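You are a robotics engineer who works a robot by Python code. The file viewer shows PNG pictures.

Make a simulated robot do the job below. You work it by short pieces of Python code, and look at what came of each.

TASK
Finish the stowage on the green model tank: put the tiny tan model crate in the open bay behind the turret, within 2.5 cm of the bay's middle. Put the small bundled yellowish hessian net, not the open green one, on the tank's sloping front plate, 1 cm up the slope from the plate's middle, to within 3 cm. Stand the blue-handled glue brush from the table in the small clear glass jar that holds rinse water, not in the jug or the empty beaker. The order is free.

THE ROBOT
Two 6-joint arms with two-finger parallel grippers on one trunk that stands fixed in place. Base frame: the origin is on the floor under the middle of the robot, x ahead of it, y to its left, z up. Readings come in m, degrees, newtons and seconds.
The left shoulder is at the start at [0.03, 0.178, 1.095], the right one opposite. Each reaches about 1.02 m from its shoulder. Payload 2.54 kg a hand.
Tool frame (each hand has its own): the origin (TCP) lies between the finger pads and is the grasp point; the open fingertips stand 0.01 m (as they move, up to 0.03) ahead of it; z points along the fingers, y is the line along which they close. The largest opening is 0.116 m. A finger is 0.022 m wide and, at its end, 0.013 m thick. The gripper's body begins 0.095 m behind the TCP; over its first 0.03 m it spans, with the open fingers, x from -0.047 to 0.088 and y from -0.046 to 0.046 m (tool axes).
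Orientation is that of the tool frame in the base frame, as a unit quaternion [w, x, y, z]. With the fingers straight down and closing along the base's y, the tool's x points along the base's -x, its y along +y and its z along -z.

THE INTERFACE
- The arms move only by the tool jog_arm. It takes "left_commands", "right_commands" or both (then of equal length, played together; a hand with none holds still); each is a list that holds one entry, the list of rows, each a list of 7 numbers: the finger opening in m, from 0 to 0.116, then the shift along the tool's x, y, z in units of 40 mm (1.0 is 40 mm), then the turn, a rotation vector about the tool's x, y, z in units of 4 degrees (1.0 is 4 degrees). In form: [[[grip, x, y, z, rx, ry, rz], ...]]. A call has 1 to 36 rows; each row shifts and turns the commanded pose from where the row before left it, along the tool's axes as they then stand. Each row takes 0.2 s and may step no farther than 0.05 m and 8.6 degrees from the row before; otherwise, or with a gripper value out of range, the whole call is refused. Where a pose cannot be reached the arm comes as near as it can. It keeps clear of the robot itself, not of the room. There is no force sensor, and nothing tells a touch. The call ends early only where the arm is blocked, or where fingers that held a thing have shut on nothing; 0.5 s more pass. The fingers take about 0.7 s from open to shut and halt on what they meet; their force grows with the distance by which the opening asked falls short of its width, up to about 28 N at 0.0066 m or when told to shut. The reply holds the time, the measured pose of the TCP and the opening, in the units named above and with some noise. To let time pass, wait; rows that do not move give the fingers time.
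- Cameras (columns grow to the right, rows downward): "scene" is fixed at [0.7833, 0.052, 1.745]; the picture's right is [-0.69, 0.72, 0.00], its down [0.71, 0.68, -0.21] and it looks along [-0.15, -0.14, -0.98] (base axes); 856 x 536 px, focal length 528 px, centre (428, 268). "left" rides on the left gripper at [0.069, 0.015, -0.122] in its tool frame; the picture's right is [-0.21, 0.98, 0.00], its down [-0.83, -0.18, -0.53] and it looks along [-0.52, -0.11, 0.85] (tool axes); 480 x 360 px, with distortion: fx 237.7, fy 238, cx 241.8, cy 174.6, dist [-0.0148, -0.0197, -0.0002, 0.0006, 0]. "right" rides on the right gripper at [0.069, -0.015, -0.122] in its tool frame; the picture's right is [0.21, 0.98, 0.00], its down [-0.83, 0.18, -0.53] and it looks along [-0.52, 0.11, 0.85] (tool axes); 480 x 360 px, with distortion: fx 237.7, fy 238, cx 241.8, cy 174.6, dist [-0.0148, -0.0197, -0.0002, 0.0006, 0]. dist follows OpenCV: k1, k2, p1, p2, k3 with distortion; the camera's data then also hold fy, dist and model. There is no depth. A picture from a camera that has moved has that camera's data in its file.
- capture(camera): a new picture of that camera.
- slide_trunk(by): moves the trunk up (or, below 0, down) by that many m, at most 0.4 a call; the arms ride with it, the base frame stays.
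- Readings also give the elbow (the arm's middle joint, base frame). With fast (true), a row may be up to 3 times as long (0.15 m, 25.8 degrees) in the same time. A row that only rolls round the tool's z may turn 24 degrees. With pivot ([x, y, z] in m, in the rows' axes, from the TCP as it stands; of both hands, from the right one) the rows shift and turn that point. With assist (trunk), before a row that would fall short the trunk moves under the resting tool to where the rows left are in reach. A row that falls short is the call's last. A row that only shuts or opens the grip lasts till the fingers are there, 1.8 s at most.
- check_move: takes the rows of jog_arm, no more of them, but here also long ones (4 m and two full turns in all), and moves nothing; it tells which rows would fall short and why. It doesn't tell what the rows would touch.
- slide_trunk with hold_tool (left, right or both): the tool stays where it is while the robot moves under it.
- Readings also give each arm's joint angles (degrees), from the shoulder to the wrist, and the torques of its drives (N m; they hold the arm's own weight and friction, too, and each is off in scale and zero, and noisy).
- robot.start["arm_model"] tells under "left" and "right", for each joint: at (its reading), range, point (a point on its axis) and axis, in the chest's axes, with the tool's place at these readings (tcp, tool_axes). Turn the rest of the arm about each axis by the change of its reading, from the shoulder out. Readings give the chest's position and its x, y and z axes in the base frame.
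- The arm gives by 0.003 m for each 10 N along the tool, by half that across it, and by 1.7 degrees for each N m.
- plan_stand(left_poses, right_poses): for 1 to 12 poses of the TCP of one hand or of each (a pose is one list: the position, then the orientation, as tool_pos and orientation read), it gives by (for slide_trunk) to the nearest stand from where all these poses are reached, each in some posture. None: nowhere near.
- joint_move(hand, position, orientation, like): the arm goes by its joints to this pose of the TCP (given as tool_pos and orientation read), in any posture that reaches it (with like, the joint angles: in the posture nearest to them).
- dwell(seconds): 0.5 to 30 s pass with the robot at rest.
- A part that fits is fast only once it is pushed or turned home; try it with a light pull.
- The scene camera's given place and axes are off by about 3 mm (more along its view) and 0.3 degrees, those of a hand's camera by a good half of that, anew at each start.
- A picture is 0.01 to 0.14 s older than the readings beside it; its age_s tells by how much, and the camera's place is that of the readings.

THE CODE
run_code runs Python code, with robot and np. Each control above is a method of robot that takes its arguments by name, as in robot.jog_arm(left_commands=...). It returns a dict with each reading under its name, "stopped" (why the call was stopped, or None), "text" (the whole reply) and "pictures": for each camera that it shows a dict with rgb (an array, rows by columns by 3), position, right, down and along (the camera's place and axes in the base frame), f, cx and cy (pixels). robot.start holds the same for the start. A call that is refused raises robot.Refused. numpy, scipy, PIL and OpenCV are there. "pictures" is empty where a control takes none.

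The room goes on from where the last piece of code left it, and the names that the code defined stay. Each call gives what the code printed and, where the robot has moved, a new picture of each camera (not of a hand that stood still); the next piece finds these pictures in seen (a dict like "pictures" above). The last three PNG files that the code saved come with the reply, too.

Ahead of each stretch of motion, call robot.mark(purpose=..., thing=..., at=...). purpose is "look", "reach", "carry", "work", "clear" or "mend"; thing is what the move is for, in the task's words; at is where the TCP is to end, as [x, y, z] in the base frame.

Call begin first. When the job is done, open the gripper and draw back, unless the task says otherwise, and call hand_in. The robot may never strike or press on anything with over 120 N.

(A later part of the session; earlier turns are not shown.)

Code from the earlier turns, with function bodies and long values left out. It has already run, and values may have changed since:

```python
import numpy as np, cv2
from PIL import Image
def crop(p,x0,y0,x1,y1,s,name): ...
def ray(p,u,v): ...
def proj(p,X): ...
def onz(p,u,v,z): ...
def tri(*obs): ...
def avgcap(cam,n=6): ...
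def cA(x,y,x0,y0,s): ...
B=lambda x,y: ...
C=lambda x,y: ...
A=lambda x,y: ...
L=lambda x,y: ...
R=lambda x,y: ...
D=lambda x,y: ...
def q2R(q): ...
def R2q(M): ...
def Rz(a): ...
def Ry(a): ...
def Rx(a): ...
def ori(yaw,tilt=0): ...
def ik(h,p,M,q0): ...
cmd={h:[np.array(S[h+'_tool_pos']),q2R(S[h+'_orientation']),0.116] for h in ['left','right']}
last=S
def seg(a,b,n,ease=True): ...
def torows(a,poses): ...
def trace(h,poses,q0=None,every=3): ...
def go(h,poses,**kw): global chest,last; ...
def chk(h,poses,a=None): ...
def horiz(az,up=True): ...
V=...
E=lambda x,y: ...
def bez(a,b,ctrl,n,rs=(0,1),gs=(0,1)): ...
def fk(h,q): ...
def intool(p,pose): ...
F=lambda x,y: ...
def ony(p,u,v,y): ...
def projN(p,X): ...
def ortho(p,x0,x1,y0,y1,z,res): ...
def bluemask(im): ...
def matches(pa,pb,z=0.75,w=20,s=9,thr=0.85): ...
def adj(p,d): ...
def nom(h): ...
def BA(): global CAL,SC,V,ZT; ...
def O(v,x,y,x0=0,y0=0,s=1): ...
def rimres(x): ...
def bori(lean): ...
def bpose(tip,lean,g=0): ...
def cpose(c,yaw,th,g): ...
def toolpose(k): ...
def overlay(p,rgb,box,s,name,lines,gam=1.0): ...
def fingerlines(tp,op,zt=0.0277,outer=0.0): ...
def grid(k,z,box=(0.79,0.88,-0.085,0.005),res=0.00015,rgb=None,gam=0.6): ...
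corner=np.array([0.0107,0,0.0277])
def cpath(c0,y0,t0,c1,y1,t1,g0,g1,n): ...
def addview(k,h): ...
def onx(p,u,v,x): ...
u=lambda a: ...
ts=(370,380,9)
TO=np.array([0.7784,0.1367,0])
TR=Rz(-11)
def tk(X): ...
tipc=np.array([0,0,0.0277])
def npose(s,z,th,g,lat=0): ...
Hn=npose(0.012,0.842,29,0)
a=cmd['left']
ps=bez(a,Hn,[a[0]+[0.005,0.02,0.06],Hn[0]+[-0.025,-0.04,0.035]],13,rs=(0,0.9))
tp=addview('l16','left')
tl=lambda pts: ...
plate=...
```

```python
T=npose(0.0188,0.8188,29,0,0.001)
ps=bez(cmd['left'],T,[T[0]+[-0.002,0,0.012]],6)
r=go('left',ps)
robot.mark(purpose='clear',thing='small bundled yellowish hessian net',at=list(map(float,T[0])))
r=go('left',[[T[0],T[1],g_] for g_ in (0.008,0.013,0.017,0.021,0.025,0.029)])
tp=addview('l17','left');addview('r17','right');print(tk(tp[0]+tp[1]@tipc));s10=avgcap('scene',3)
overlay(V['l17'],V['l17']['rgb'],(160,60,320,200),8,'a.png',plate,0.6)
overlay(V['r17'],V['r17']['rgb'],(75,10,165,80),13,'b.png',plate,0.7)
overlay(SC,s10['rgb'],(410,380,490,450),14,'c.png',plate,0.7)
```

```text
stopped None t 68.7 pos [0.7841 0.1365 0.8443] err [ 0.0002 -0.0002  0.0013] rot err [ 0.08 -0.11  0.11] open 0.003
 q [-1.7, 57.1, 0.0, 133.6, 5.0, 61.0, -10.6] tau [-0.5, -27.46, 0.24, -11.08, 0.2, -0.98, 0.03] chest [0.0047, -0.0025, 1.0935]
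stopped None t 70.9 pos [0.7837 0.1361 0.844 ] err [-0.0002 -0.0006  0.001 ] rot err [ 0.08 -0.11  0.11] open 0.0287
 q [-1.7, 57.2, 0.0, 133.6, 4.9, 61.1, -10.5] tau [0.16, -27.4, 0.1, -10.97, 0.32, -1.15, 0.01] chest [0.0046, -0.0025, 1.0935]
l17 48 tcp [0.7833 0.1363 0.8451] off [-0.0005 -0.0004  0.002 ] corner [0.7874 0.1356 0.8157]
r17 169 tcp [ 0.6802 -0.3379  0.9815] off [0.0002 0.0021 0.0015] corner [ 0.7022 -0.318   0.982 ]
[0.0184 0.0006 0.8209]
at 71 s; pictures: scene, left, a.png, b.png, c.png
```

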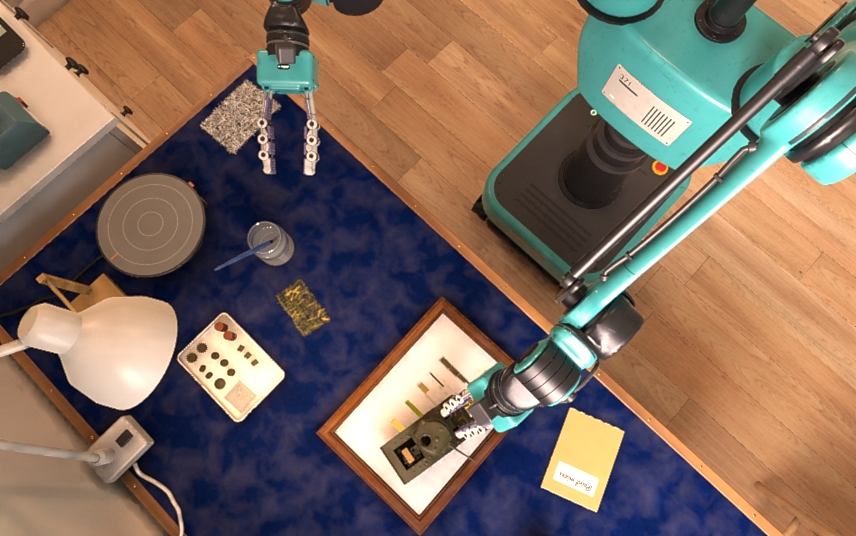

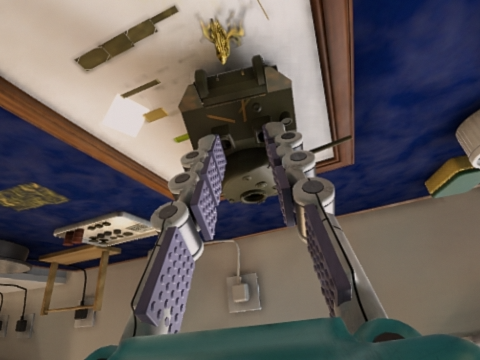

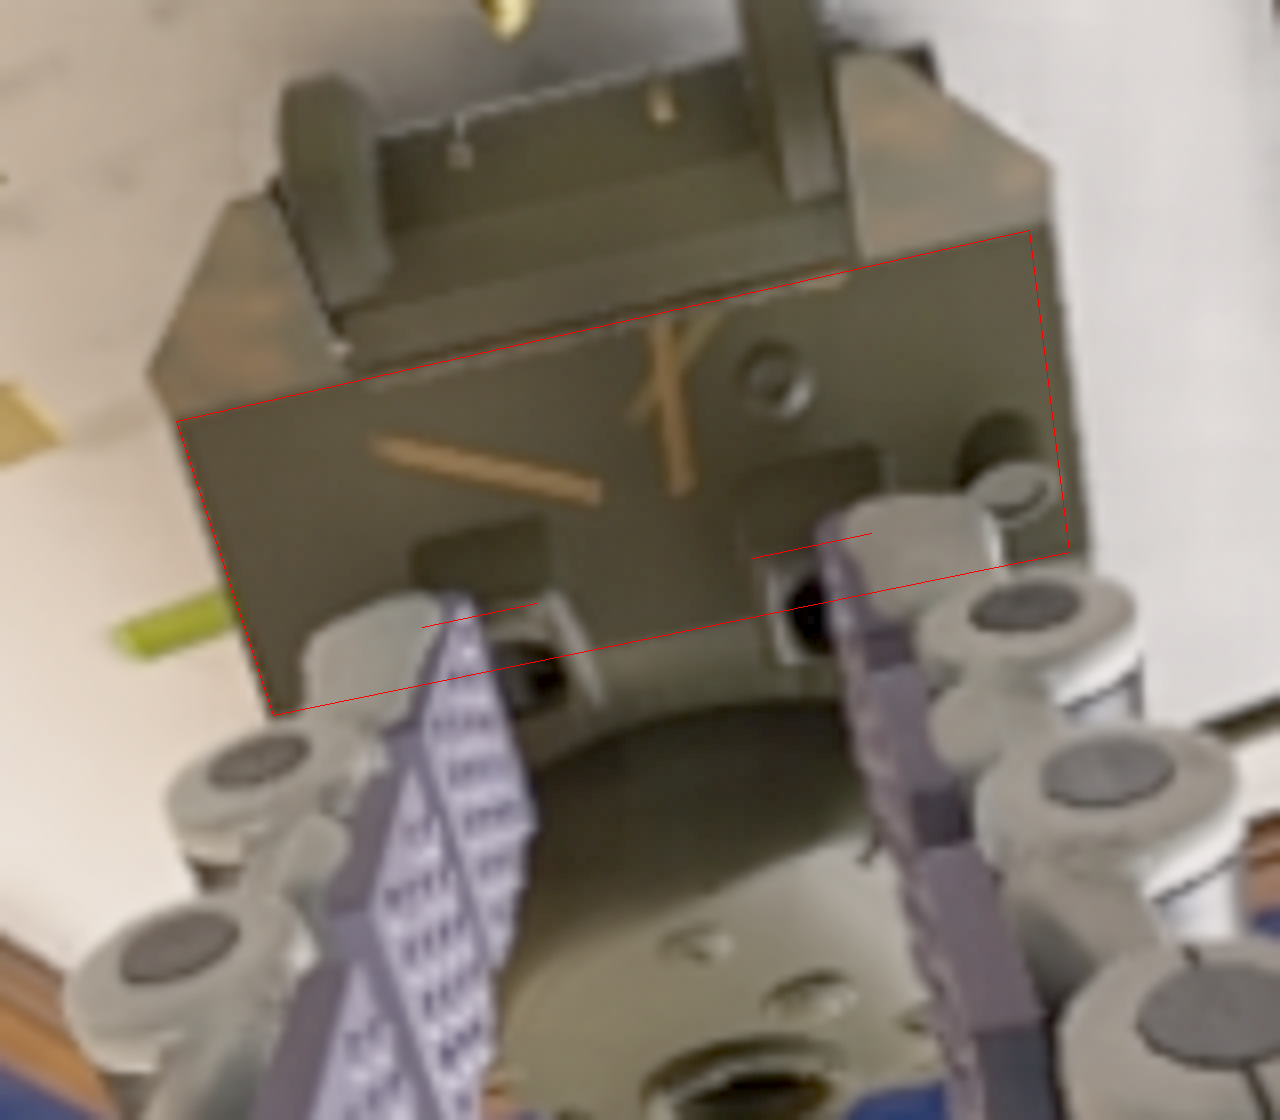

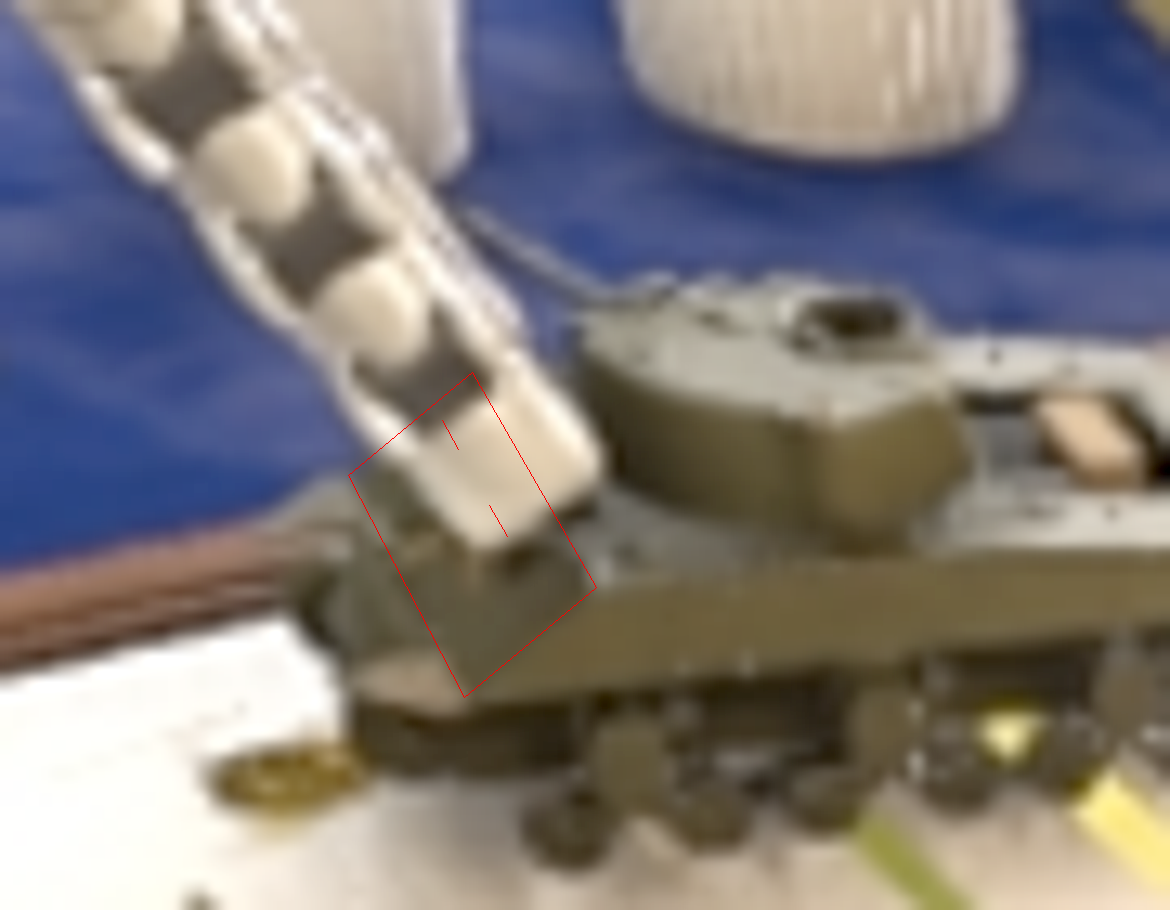

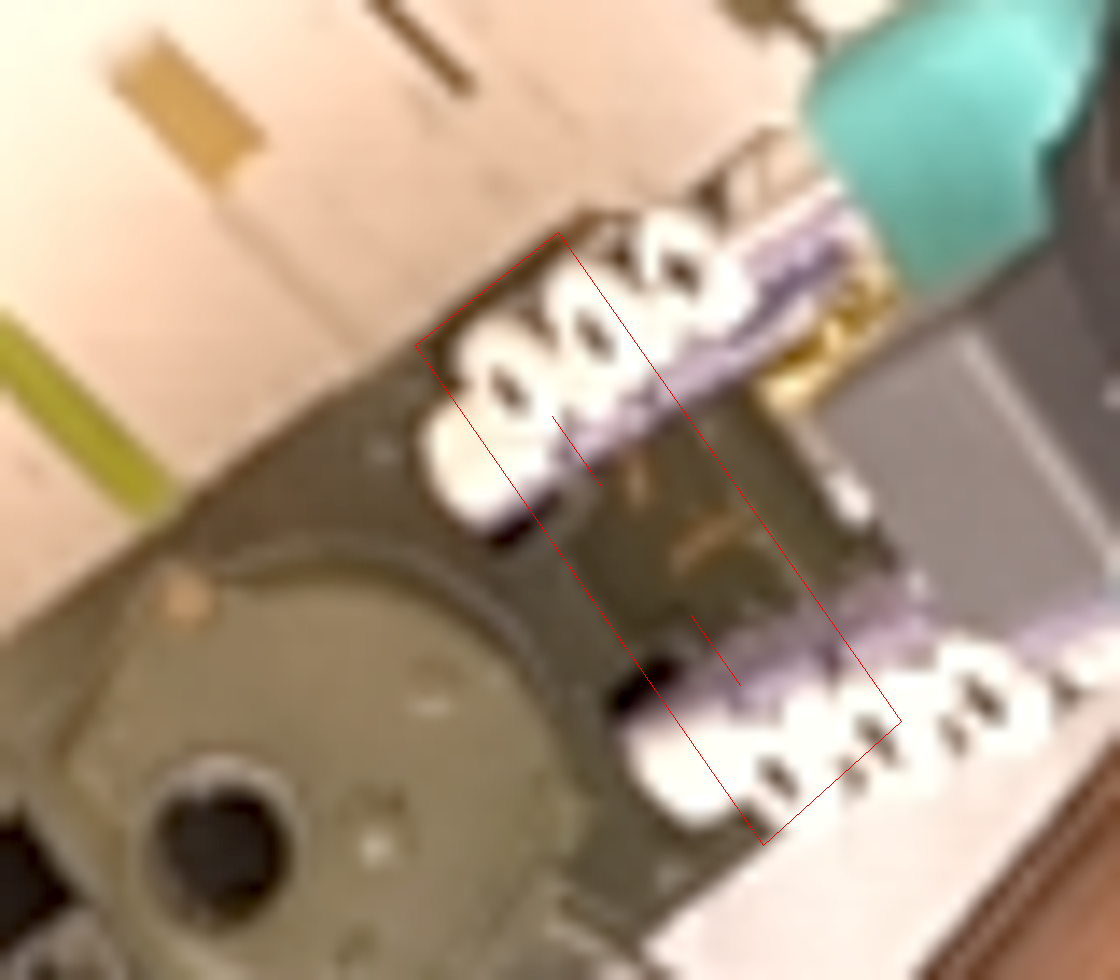

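```python
tp=addview('l18','left');addview('r18','right');s11=avgcap('scene')
overlay(V['l18'],V['l18']['rgb'],(180,0,270,80),13,'a.png',[],0.8)
overlay(V['l17'],V['l17']['rgb'],(180,0,270,80),13,'c.png',[],0.8)
overlay(V['r18'],V['r18']['rgb'],(80,50,125,85),24,'b.png',[],0.8)
```

```text
l18 48 tcp [0.7833 0.1362 0.845 ] off [-0.0006 -0.0004  0.002 ] corner [0.7874 0.1356 0.8156]
r18 172 tcp [ 0.6802 -0.3379  0.9815] off [0.0002 0.0021 0.0015] corner [ 0.7022 -0.318   0.982 ]
at 71 s; pictures: a.png, c.png, b.png
```

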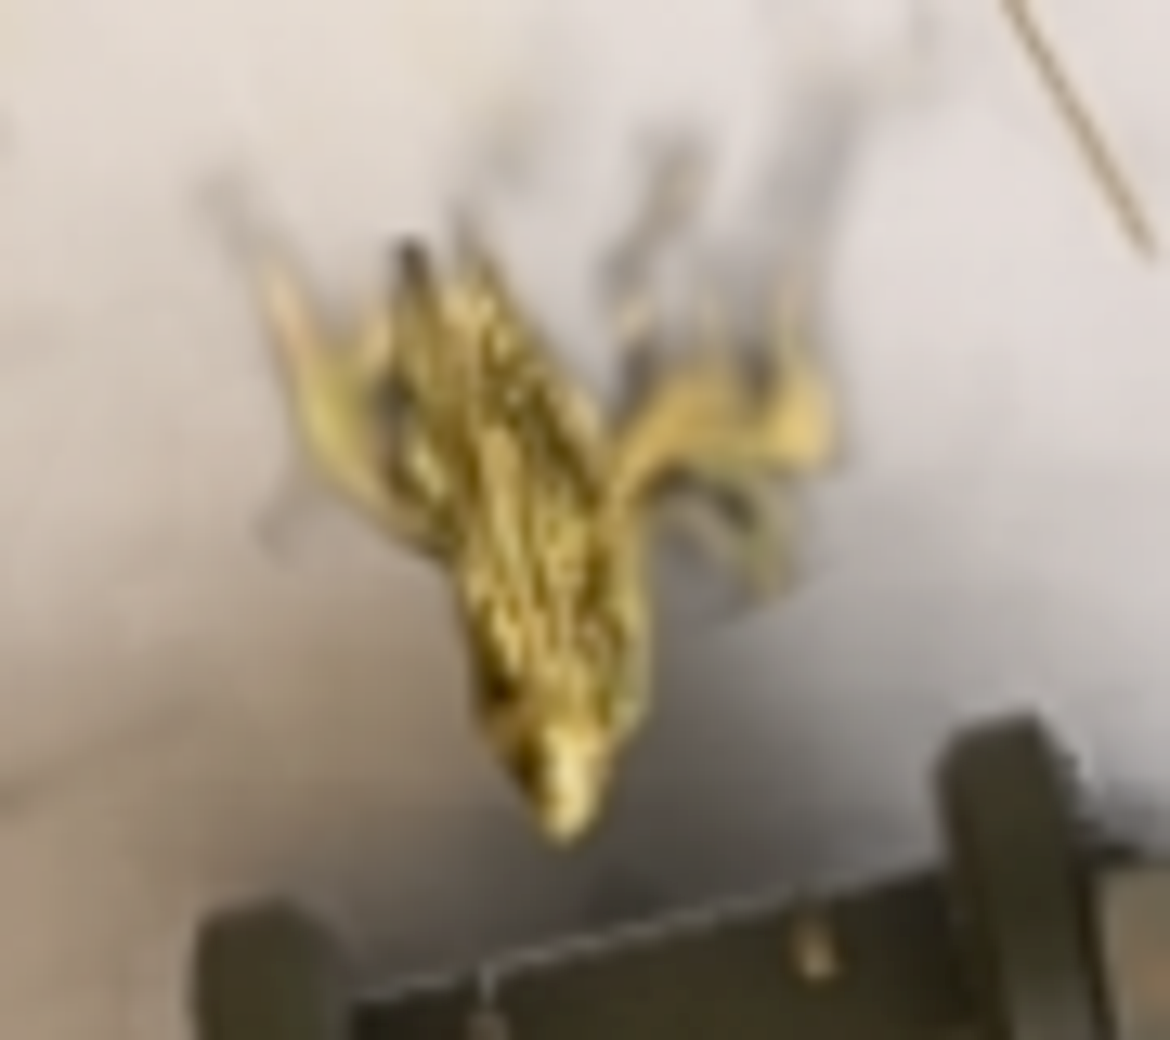

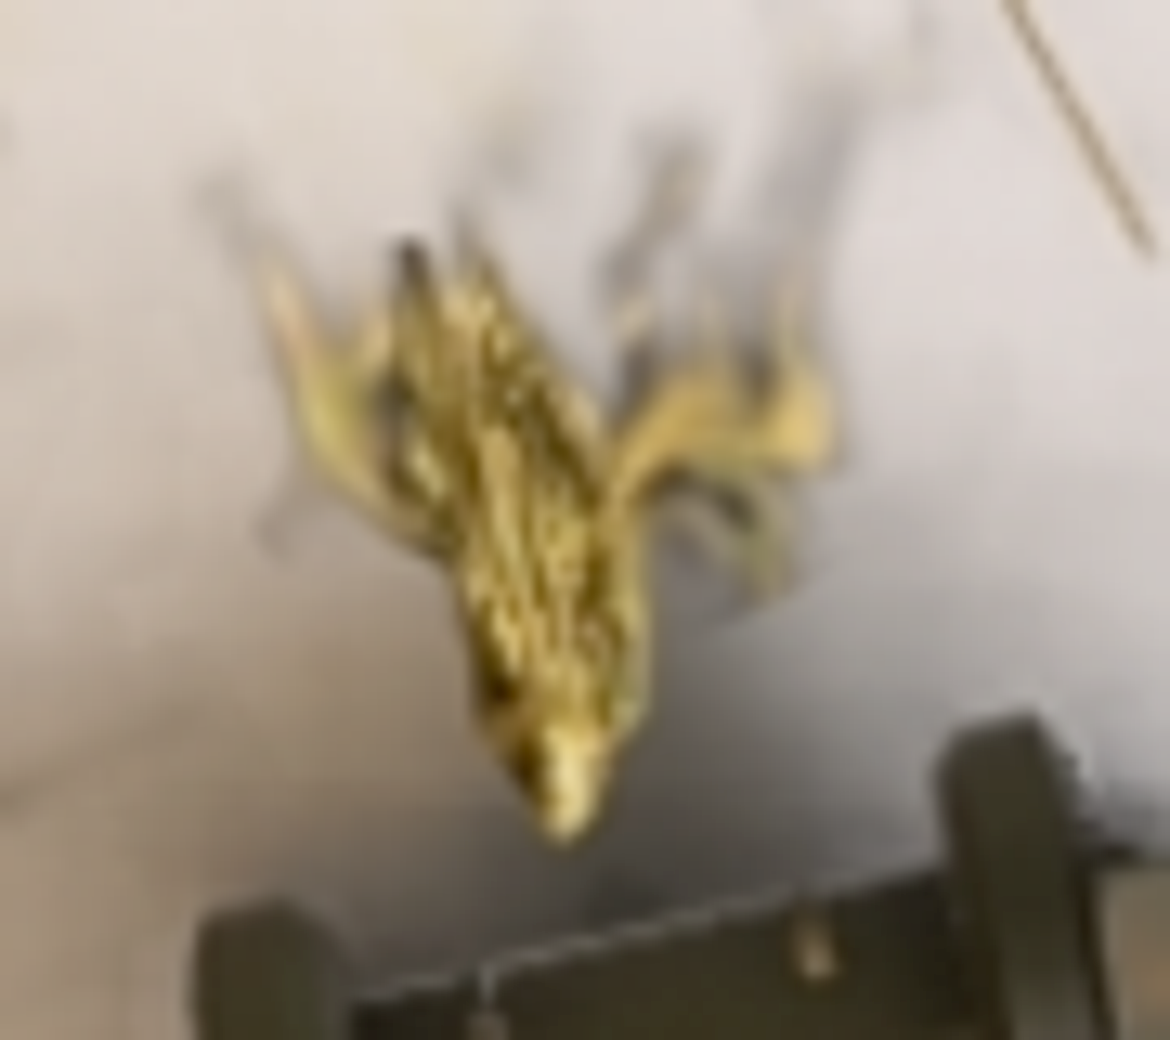

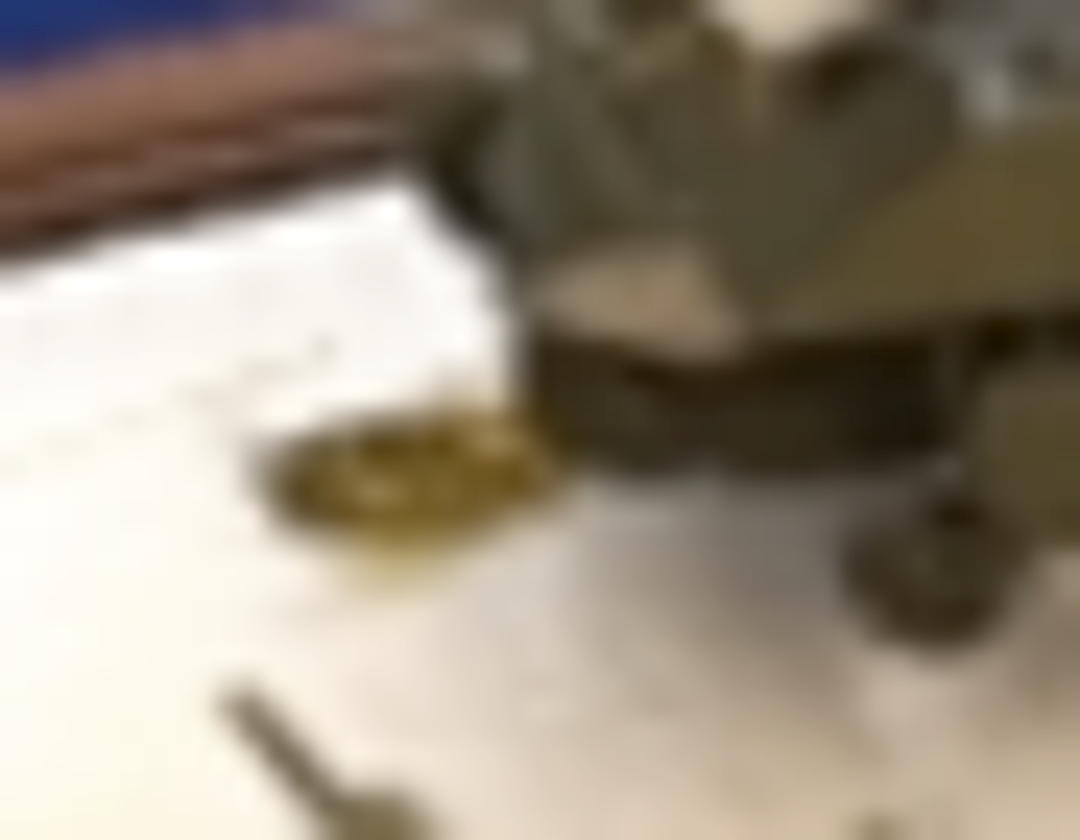

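```python
nl=(180,0,13);nr=(80,50,24);ns=(410,380,14)
for nm,a_,b_ in [('far tip',(565,840),(560,450)),('bright',(570,770),(495,438)),('near top',(410,245),(262,470)),('near2',(470,290),(335,455)),('wingR',(320,420),(385,580))]:
    t=tri(O('l18',*a_,*nl),O('r18',*b_,*nr));print(nm,t,tk(t[0]))
t=tri(O('l18',570,770,*nl),O('s',782,395,*ns));print(t,tk(t[0]))
c16=(160,50,8);c17=(160,60,8)
print('paper',tri(O('l18',1152,252,*nl),O('s',1018,297,*ts)),tri(O('l18',176.5,8),O('s',932,70,*ts),O('r18',228,695,*nr)))
for nm,a_,b_ in [('hookR',(458,150),(840,228)),('hookL',(660,103),(890,303)),('ribR front',(320,75),(832,172)),('ribR top',(360,290),(785,213))]:
    t=tri(O('l18',*a_,*c17),O('s',*b_,*ts));print(nm,t,tk(t[0]))
print([tk(onz(*O('s',*p,*ts),0.785)) for p in [(835,175),(945,330),(865,265),(970,352)]])
bx=(0.71,0.80,0.10,0.19)
Image.fromarray(np.hstack([grid('l18',0.762,bx),grid('l18',0.770,bx)])).save('a.png')
for s_,z_,yaw_,th in [(0.020,0.816,-11,0),(0.020,0.816,-11,5),(0.02,0.816,79,0),(0.02,0.816,-101,0),(0.014,0.816,79,0)]:
    M=ori(yaw_,th);p=TO+TR@np.array([s_,0,z_])-M@tipc
    print(s_,yaw_,th,ik('left',p,M,last['left_joint angles'])[0].round(0),robot.plan_stand(left_poses=[list(map(float,p))+R2q(M)])['text'])
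```

```text
far tip (array([0.767 , 0.1356, 0.7714]), [0.0018, 0.0018]) [-0.011  -0.0033  0.7714]
bright (array([0.7626, 0.1378, 0.7726]), [0.0019, 0.0019]) [-0.0157 -0.0019  0.7726]
near top (array([0.7411, 0.1419, 0.7706]), [0.0013, 0.0013]) [-0.0376 -0.002   0.7706]
near2 (array([0.7464, 0.143 , 0.7691]), [0.0027, 0.0027]) [-0.0326  0.0001  0.7691]
wingR (array([0.7476, 0.133 , 0.7642]), [0.0004, 0.0004]) [-0.0295 -0.0095  0.7642]
(array([0.7662, 0.1374, 0.7705]), [0.0001, 0.0001]) [-0.0121 -0.0016  0.7705]
paper (array([0.7518, 0.1688, 0.7732]), [0.0036, 0.0036]) (array([0.7298, 0.1245, 0.7622]), [0.0004, 0.0005, 0.0003])
hookR (array([0.7664, 0.1303, 0.786 ]), [0.0008, 0.0008]) [-0.0106 -0.0086  0.786 ]
hookL (array([0.7699, 0.1469, 0.7859]), [0.0006, 0.0006]) [-0.0103  0.0084  0.7859]
ribR front (array([0.7594, 0.1221, 0.78  ]), [0.0005, 0.0005]) [-0.0159 -0.018   0.78  ]
ribR top (array([0.7714, 0.1193, 0.7917]), [0.0001, 0.0001]) [-0.0036 -0.0184  0.7917]
[array([-0.016, -0.018,  0.785]), array([-0.0161,  0.0183,  0.785 ]), array([-0.0107, -0.0007,  0.785 ]), array([-0.0176,  0.0244,  0.785 ])]
0.02 -11 0 [ -3.  80.  -0. 102.   0.  90.  -8.] by: None
0.02 -11 5 [ -3.  73.   0. 110.   1.  85.  -8.] by: None
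0.02 79 0 [ -3.  80.  -0. 102.   0.  90.  82.] by: None
0.02 -101 0 [ -3.  80.  -0. 102.   0.  90. -98.] by: None
0.014 79 0 [ -3.  78.  -0. 105.   0.  90.  82.] by: None
at 71 s; pictures: scene, a.png
```

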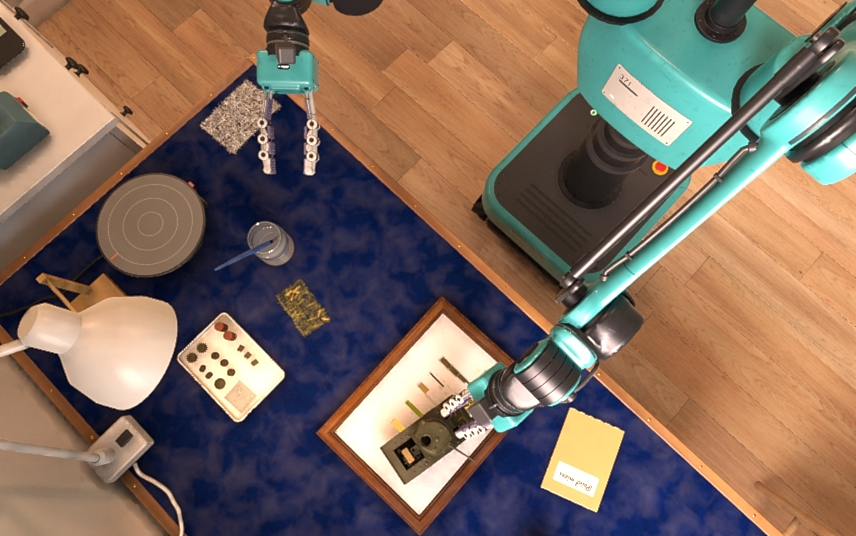

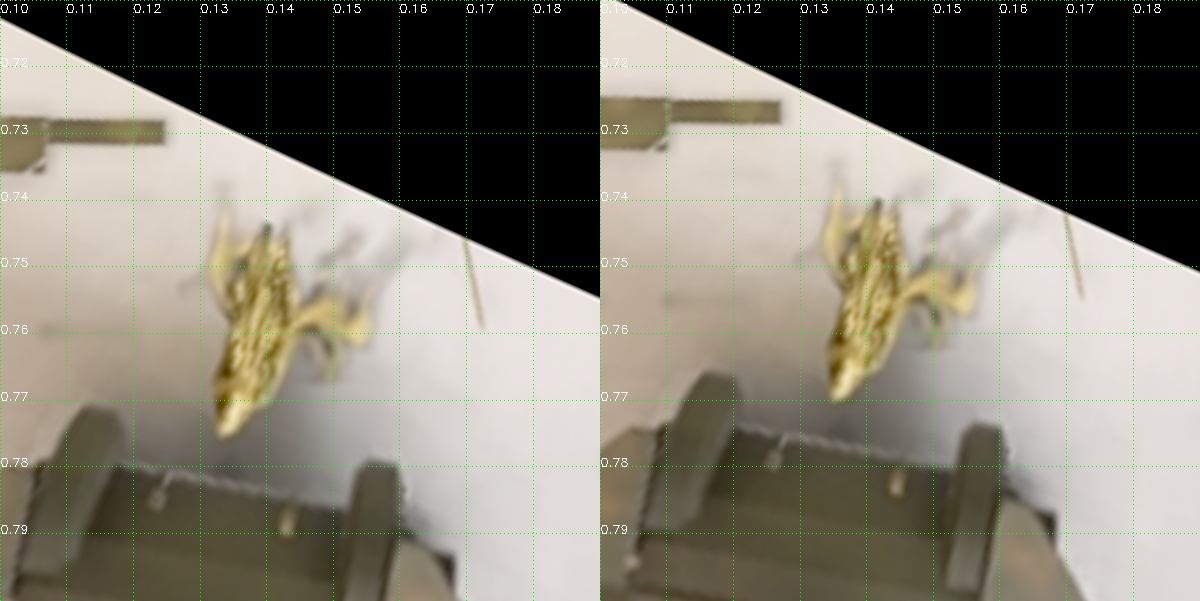

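```python
def tgrid(p,z,box=(-0.005,0.06,-0.04,0.04),res=0.00013,gam=0.5,polys=[]):
    ss=np.arange(box[0],box[1],res);ls=np.arange(box[2],box[3],res)
    A_,B_=np.meshgrid(ss,ls,indexing='ij');X=np.stack([A_,B_,np.full_like(A_,z)],-1)@TR.T+TO
    uv=projN(p,X).astype(np.float32);im=cv2.remap(p['rgb'],uv[...,0],uv[...,1],cv2.INTER_CUBIC);im=(255*(im/255.)**gam).astype(np.uint8)
    for y in np.arange(np.ceil(box[2]*100)/100,box[3]-1e-6,0.01):
        j=int((y-box[2])/res);im[::4,j]=(0,255,0);cv2.putText(im,'%.2f'%y,(j,12),0,0.4,(255,255,255))
    for x in np.arange(np.ceil(box[0]*100)/100,box[1]-1e-6,0.01):
        i=int((x-box[0])/res);im[i,::4]=(0,255,0);cv2.putText(im,'%.2f'%x,(0,i),0,0.4,(255,255,255))
    for P in polys:
        P=np.array(P);cv2.polylines(im,[np.c_[(P[:,1]-box[2])/res,(P[:,0]-box[0])/res].round().astype(np.int32)],True,(255,0,0),1)
    return im
Image.fromarray(np.vstack([np.hstack([tgrid(p,z) for p in (SC,V['l18'],V['l10'])]) for z in (0.8145,0.829)])).save('a.png')
```

```text
at 71 s; pictures: a.png
```

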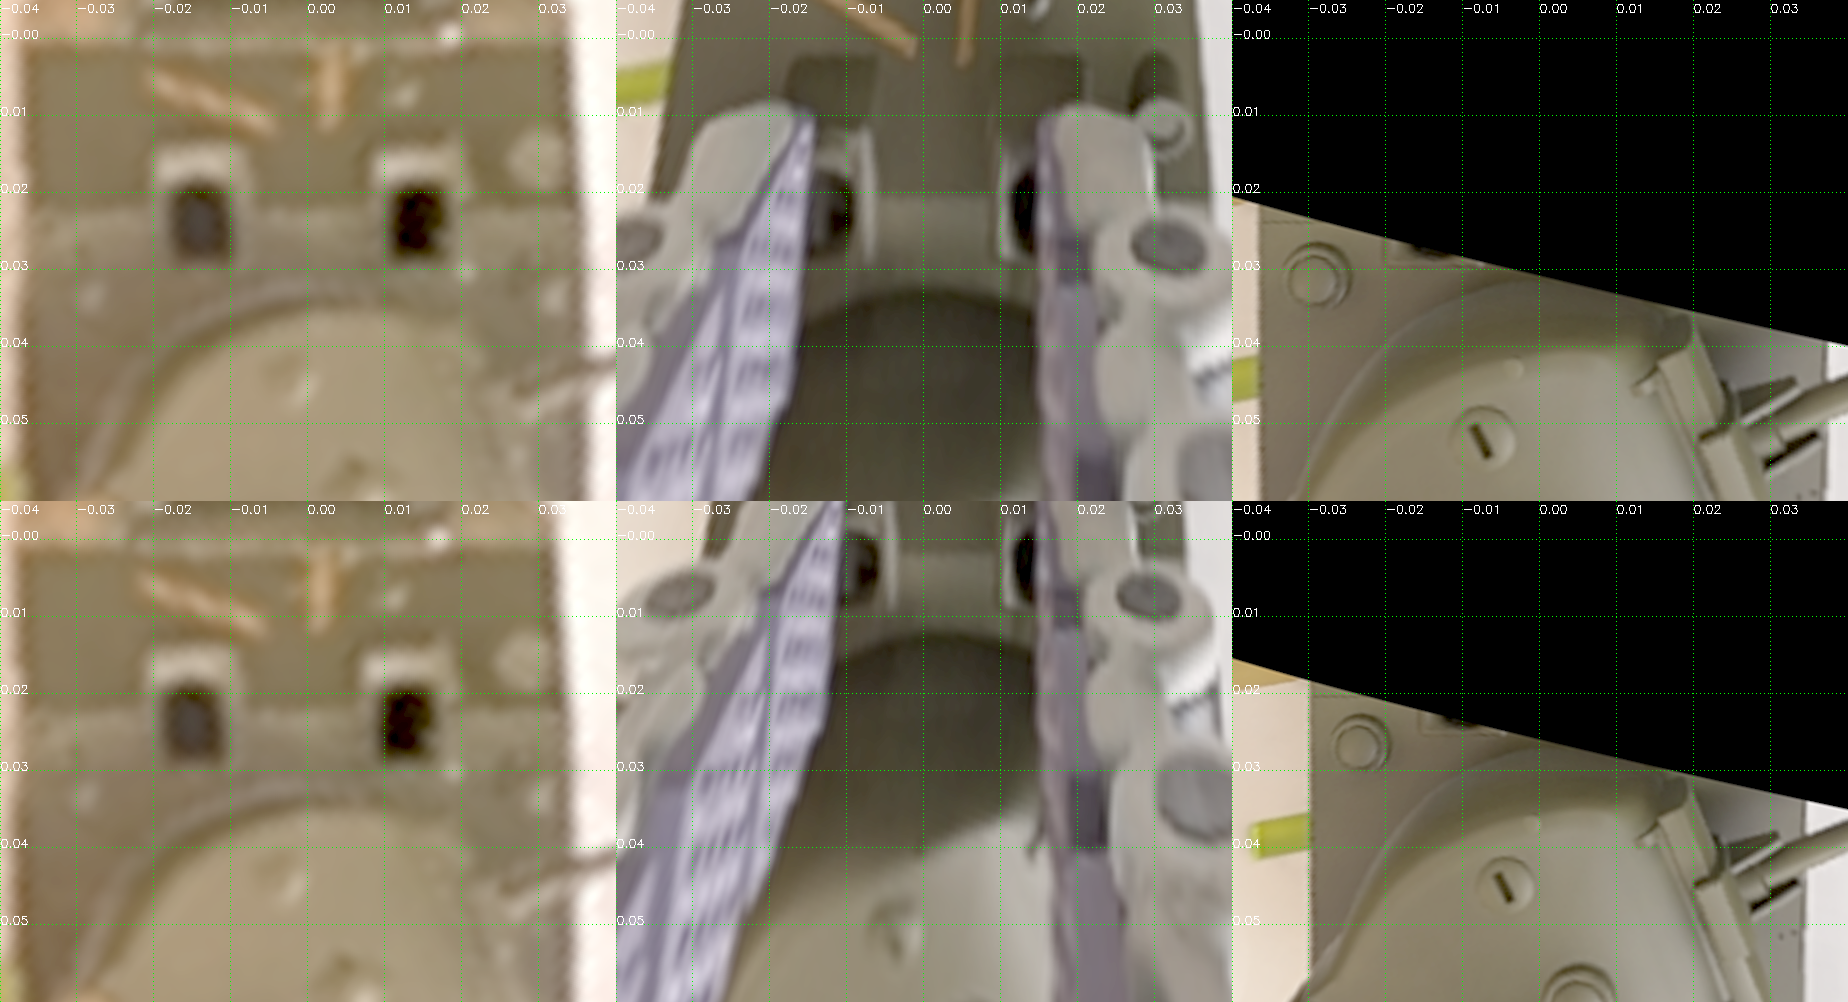

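```python
ZP=0.7622
def tpose(c,yaw,th,g): M=ori(yaw,th);return [np.array(c)-M@tipc,M,g]
Pn=tpose([0.7435,0.141,ZP+0.026],-13,8,0.022)
a=cmd['left']
ps=bez(a,Pn,[a[0]+[-0.012,0.002,0.025],Pn[0]+[-0.004,0,0.045]],10)
for p,M,_ in ps: print(tk(p+M@np.array([0.011,0,0.029])),tk(p+M@np.array([-0.011,0,0.029])))
chk('left',ps+[tpose([0.7463,0.1403,ZP+0.003],-13,8,0.022)])
robot.mark(purpose='mend',thing='small bundled yellowish hessian net',at=list(map(float,tpose([0.7463,0.1403,ZP+0.003],-13,8,0)[0])))
r=go('left',ps)
tp=addview('l19','left');addview('r19','right');print(tp[0]+tp[1]@tipc)
overlay(V['l19'],V['l19']['rgb'],(180,90,310,220),9,'a.png',[],0.8)
bx=(0.71,0.80,0.10,0.19)
Image.fromarray(np.vstack([np.hstack([grid(k,z,bx,gam=0.9) for k in ('l19','l18')]) for z in (0.765,0.773)])).save('b.png')
overlay(V['r19'],V['r19']['rgb'],(60,25,130,90),16,'c.png',[],0.8)
```

```text
[0.0065 0.0009 0.8166] [0.026  0.0009 0.8268]
[0.0011 0.0007 0.8213] [0.0209 0.0005 0.8308]
[-0.0062  0.0002  0.8248] [0.014  0.     0.8336]
[-0.0149 -0.0004  0.8262] [ 0.0056 -0.0006  0.8341]
[-0.024  -0.001   0.8246] [-0.0032 -0.0014  0.8316]
[-0.0324 -0.0016  0.8198] [-0.0113 -0.002   0.8258]
[-0.039  -0.002   0.8123] [-0.0177 -0.0026  0.8174]
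[-0.0433 -0.0022  0.803 ] [-0.0218 -0.0028  0.8072]
[-0.0454 -0.0022  0.7934] [-0.0237 -0.0029  0.797 ]
[-0.0458 -0.0021  0.7854] [-0.024  -0.0028  0.7884]
max step 0.023180379634509883 2.615650955572246 11
every row is in reach
stopped None t 73.3 pos [0.7394 0.1407 0.8174] err [-0.0003 -0.0012  0.0018] rot err [-0.04 -0.08  0.22] open 0.0232
 q [-2.4, 62.0, 0.0, 127.2, 1.6, 81.9, -10.6] tau [-0.67, -28.4, 0.3, -11.82, 0.01, -0.27, 0.09] chest [0.0048, -0.0025, 1.0935]
l19 78 tcp [0.739  0.1403 0.8171] off [-0.0007 -0.0016  0.0015] corner [0.7325 0.1417 0.7882]
r19 173 tcp [ 0.6803 -0.3378  0.9813] off [0.0003 0.0022 0.0013] corner [ 0.7023 -0.3179  0.9819]
[0.7428 0.1393 0.7897]
at 73 s; pictures: scene, left, a.png, b.png, c.png
```

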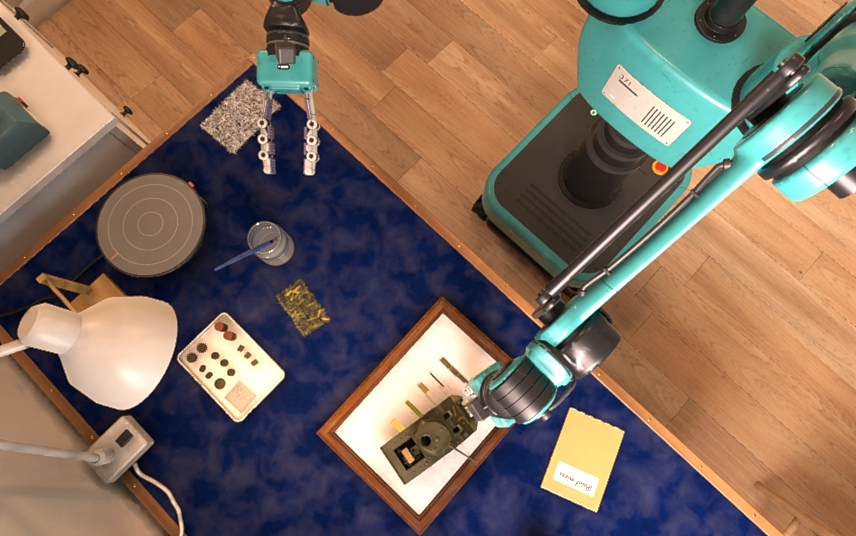

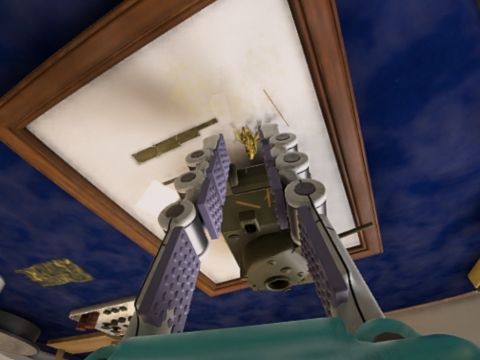

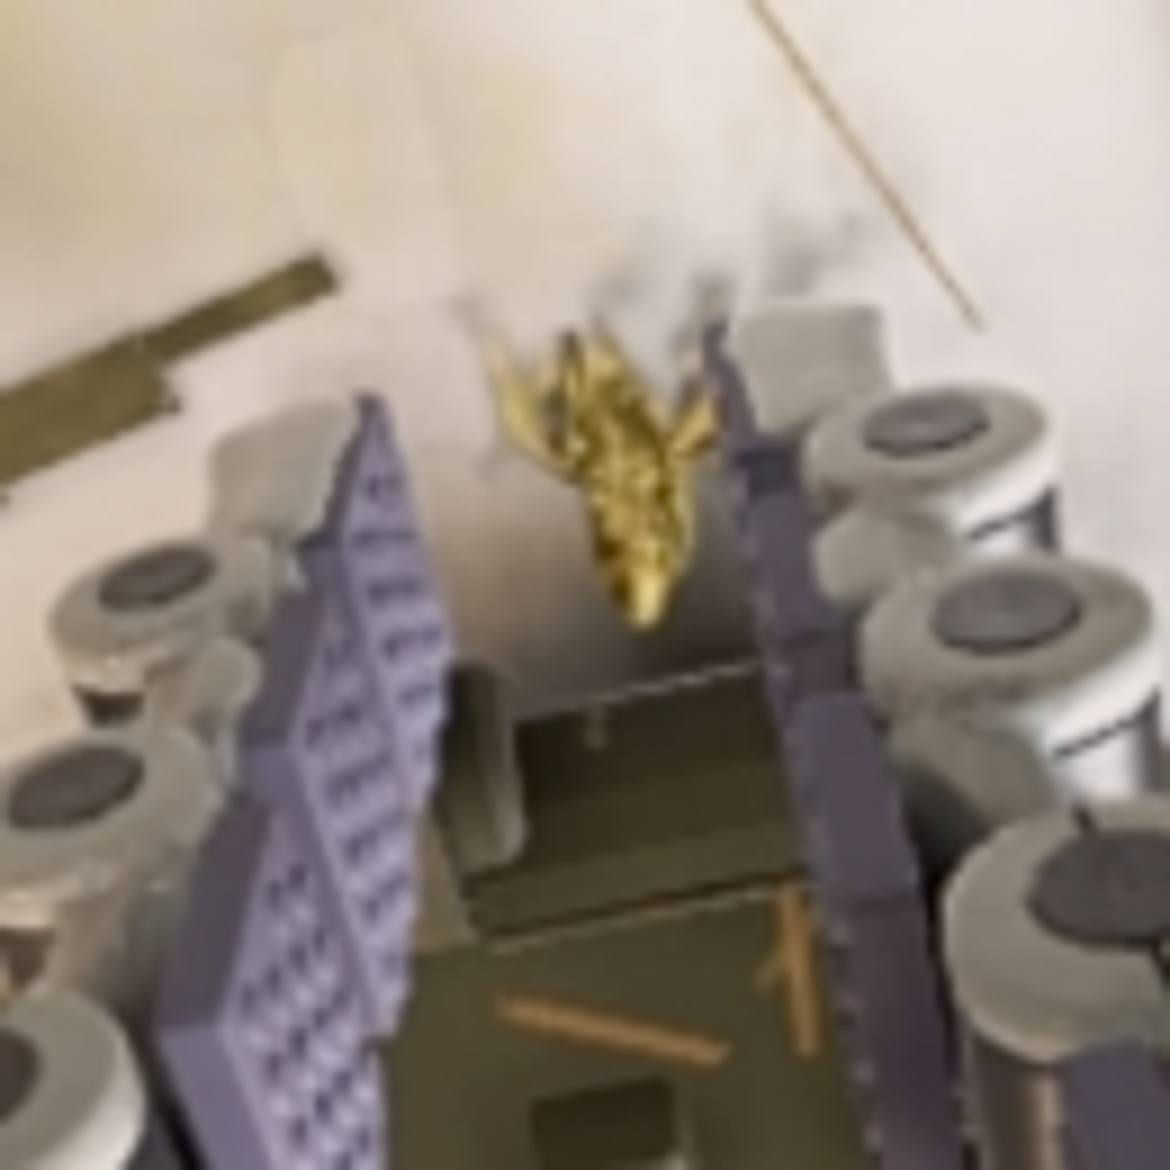

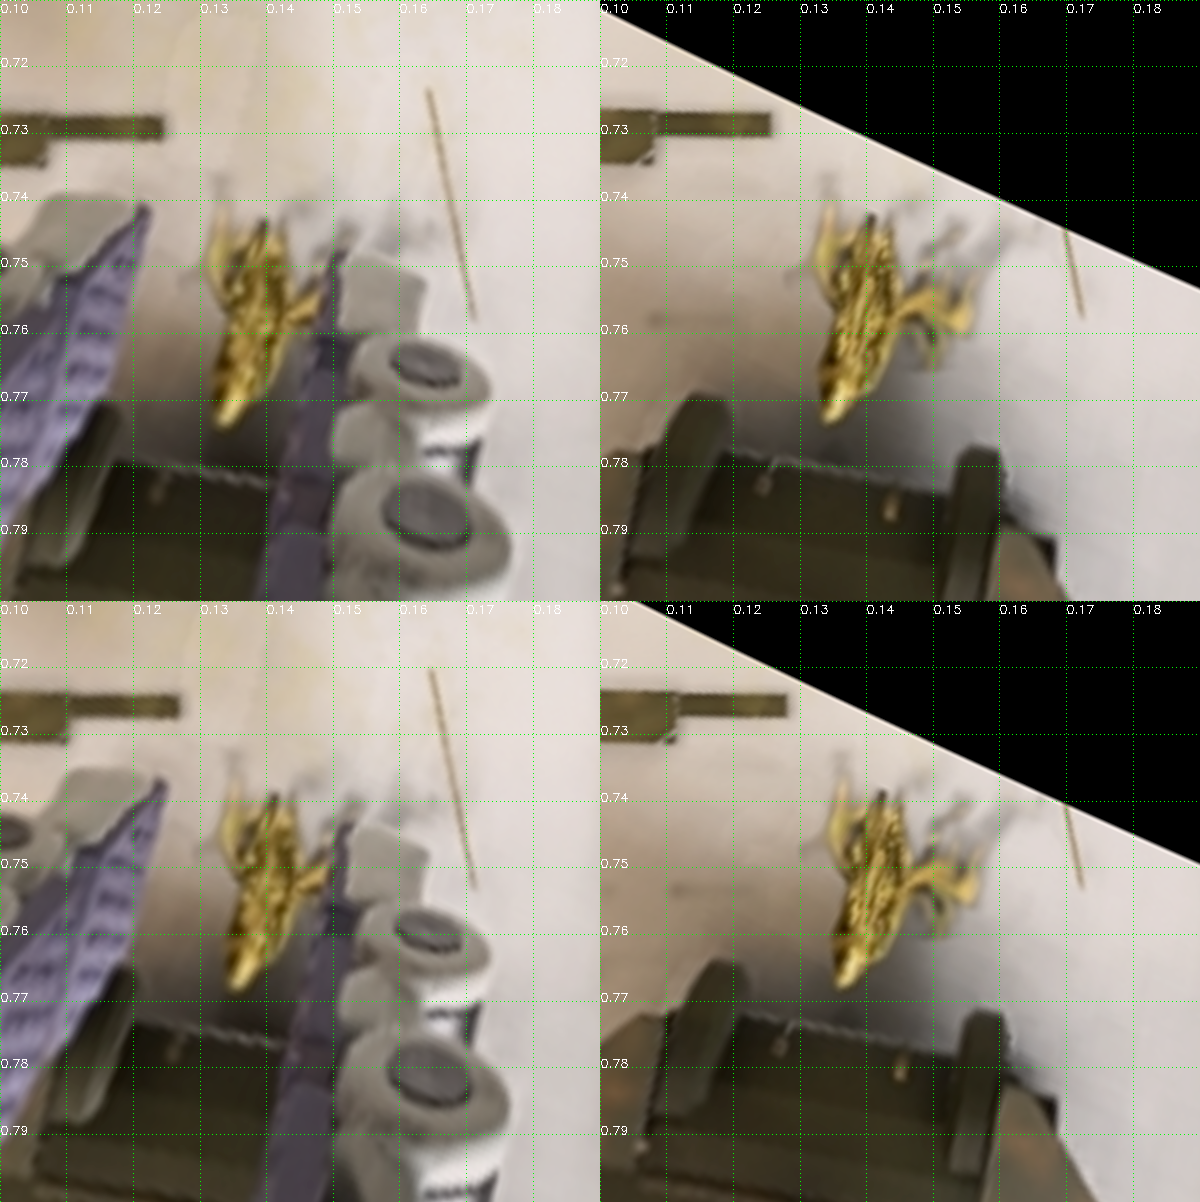

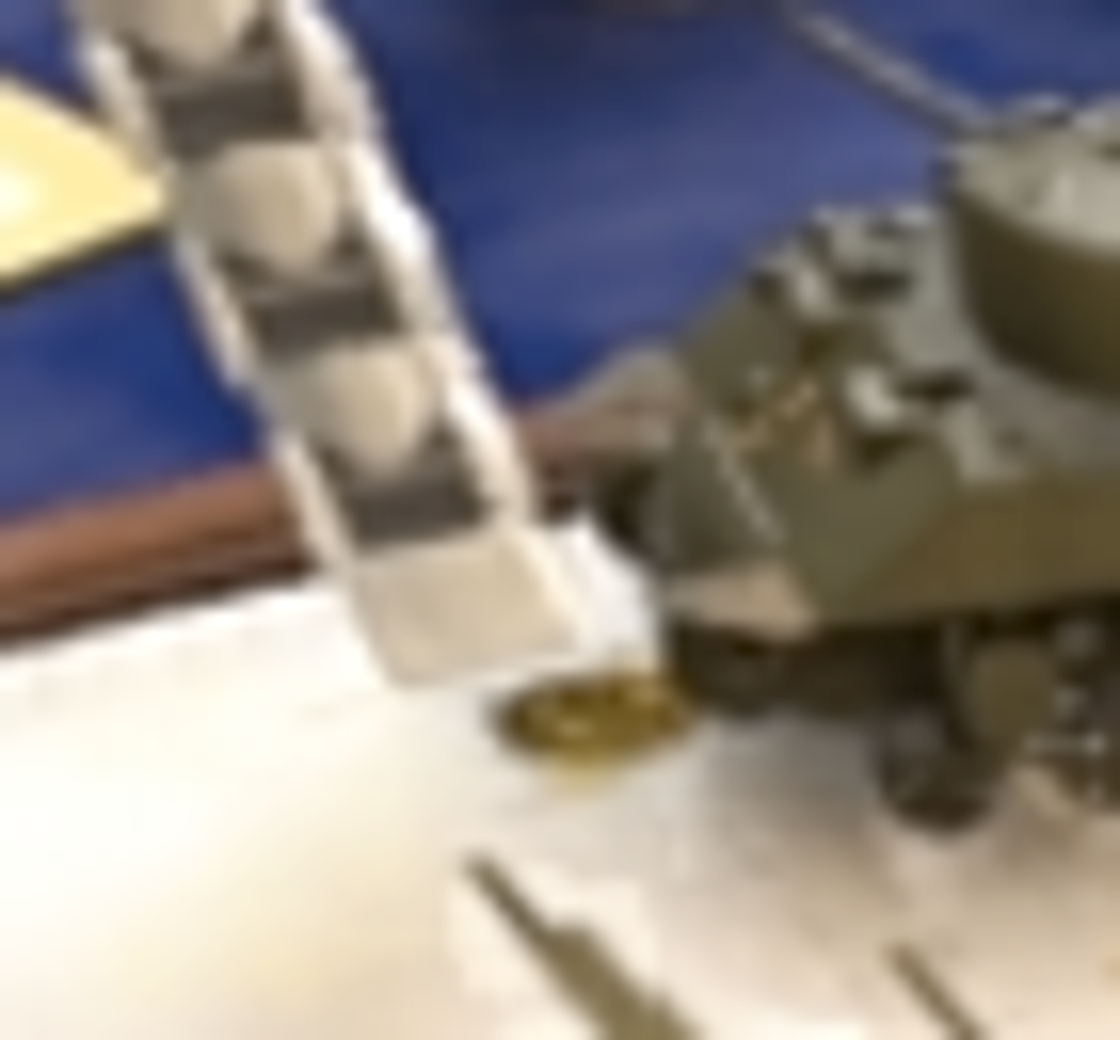

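```python
Gn=tpose([0.747,0.1417,ZP+0.0028],-13,8,0.022)
ps=seg(cmd['left'],Gn,5)+[Gn,[Gn[0],Gn[1],0.0]]
r=go('left',ps)
tpG=addview('l20','left');addview('r20','right');print(tpG[0]+tpG[1]@tipc)
overlay(V['l20'],V['l20']['rgb'],(180,90,310,220),9,'a.png',[],0.8)
overlay(V['r20'],V['r20']['rgb'],(60,25,130,90),16,'c.png',[],0.8)
```

```text
stopped None t 75.5 pos [0.7424 0.1422 0.7945] err [-0.0008 -0.0004  0.0021] rot err [0.1  0.02 0.11] open 0.0026
 q [-2.4, 65.3, 0.0, 128.5, 1.5, 81.9, -10.7] tau [-0.47, -29.1, -0.08, -11.34, 0.11, -0.31, 0.03] chest [0.0047, -0.0025, 1.0936]
l20 51 tcp [0.7435 0.1413 0.7928] off [ 0.0002 -0.0012  0.0003] corner [0.7369 0.1429 0.7638]
r20 170 tcp [ 0.6802 -0.3378  0.9814] off [0.0002 0.0022 0.0014] corner [ 0.7022 -0.3179  0.982 ]
[0.7473 0.1405 0.7653]
at 76 s; pictures: scene, left, a.png, c.png
```

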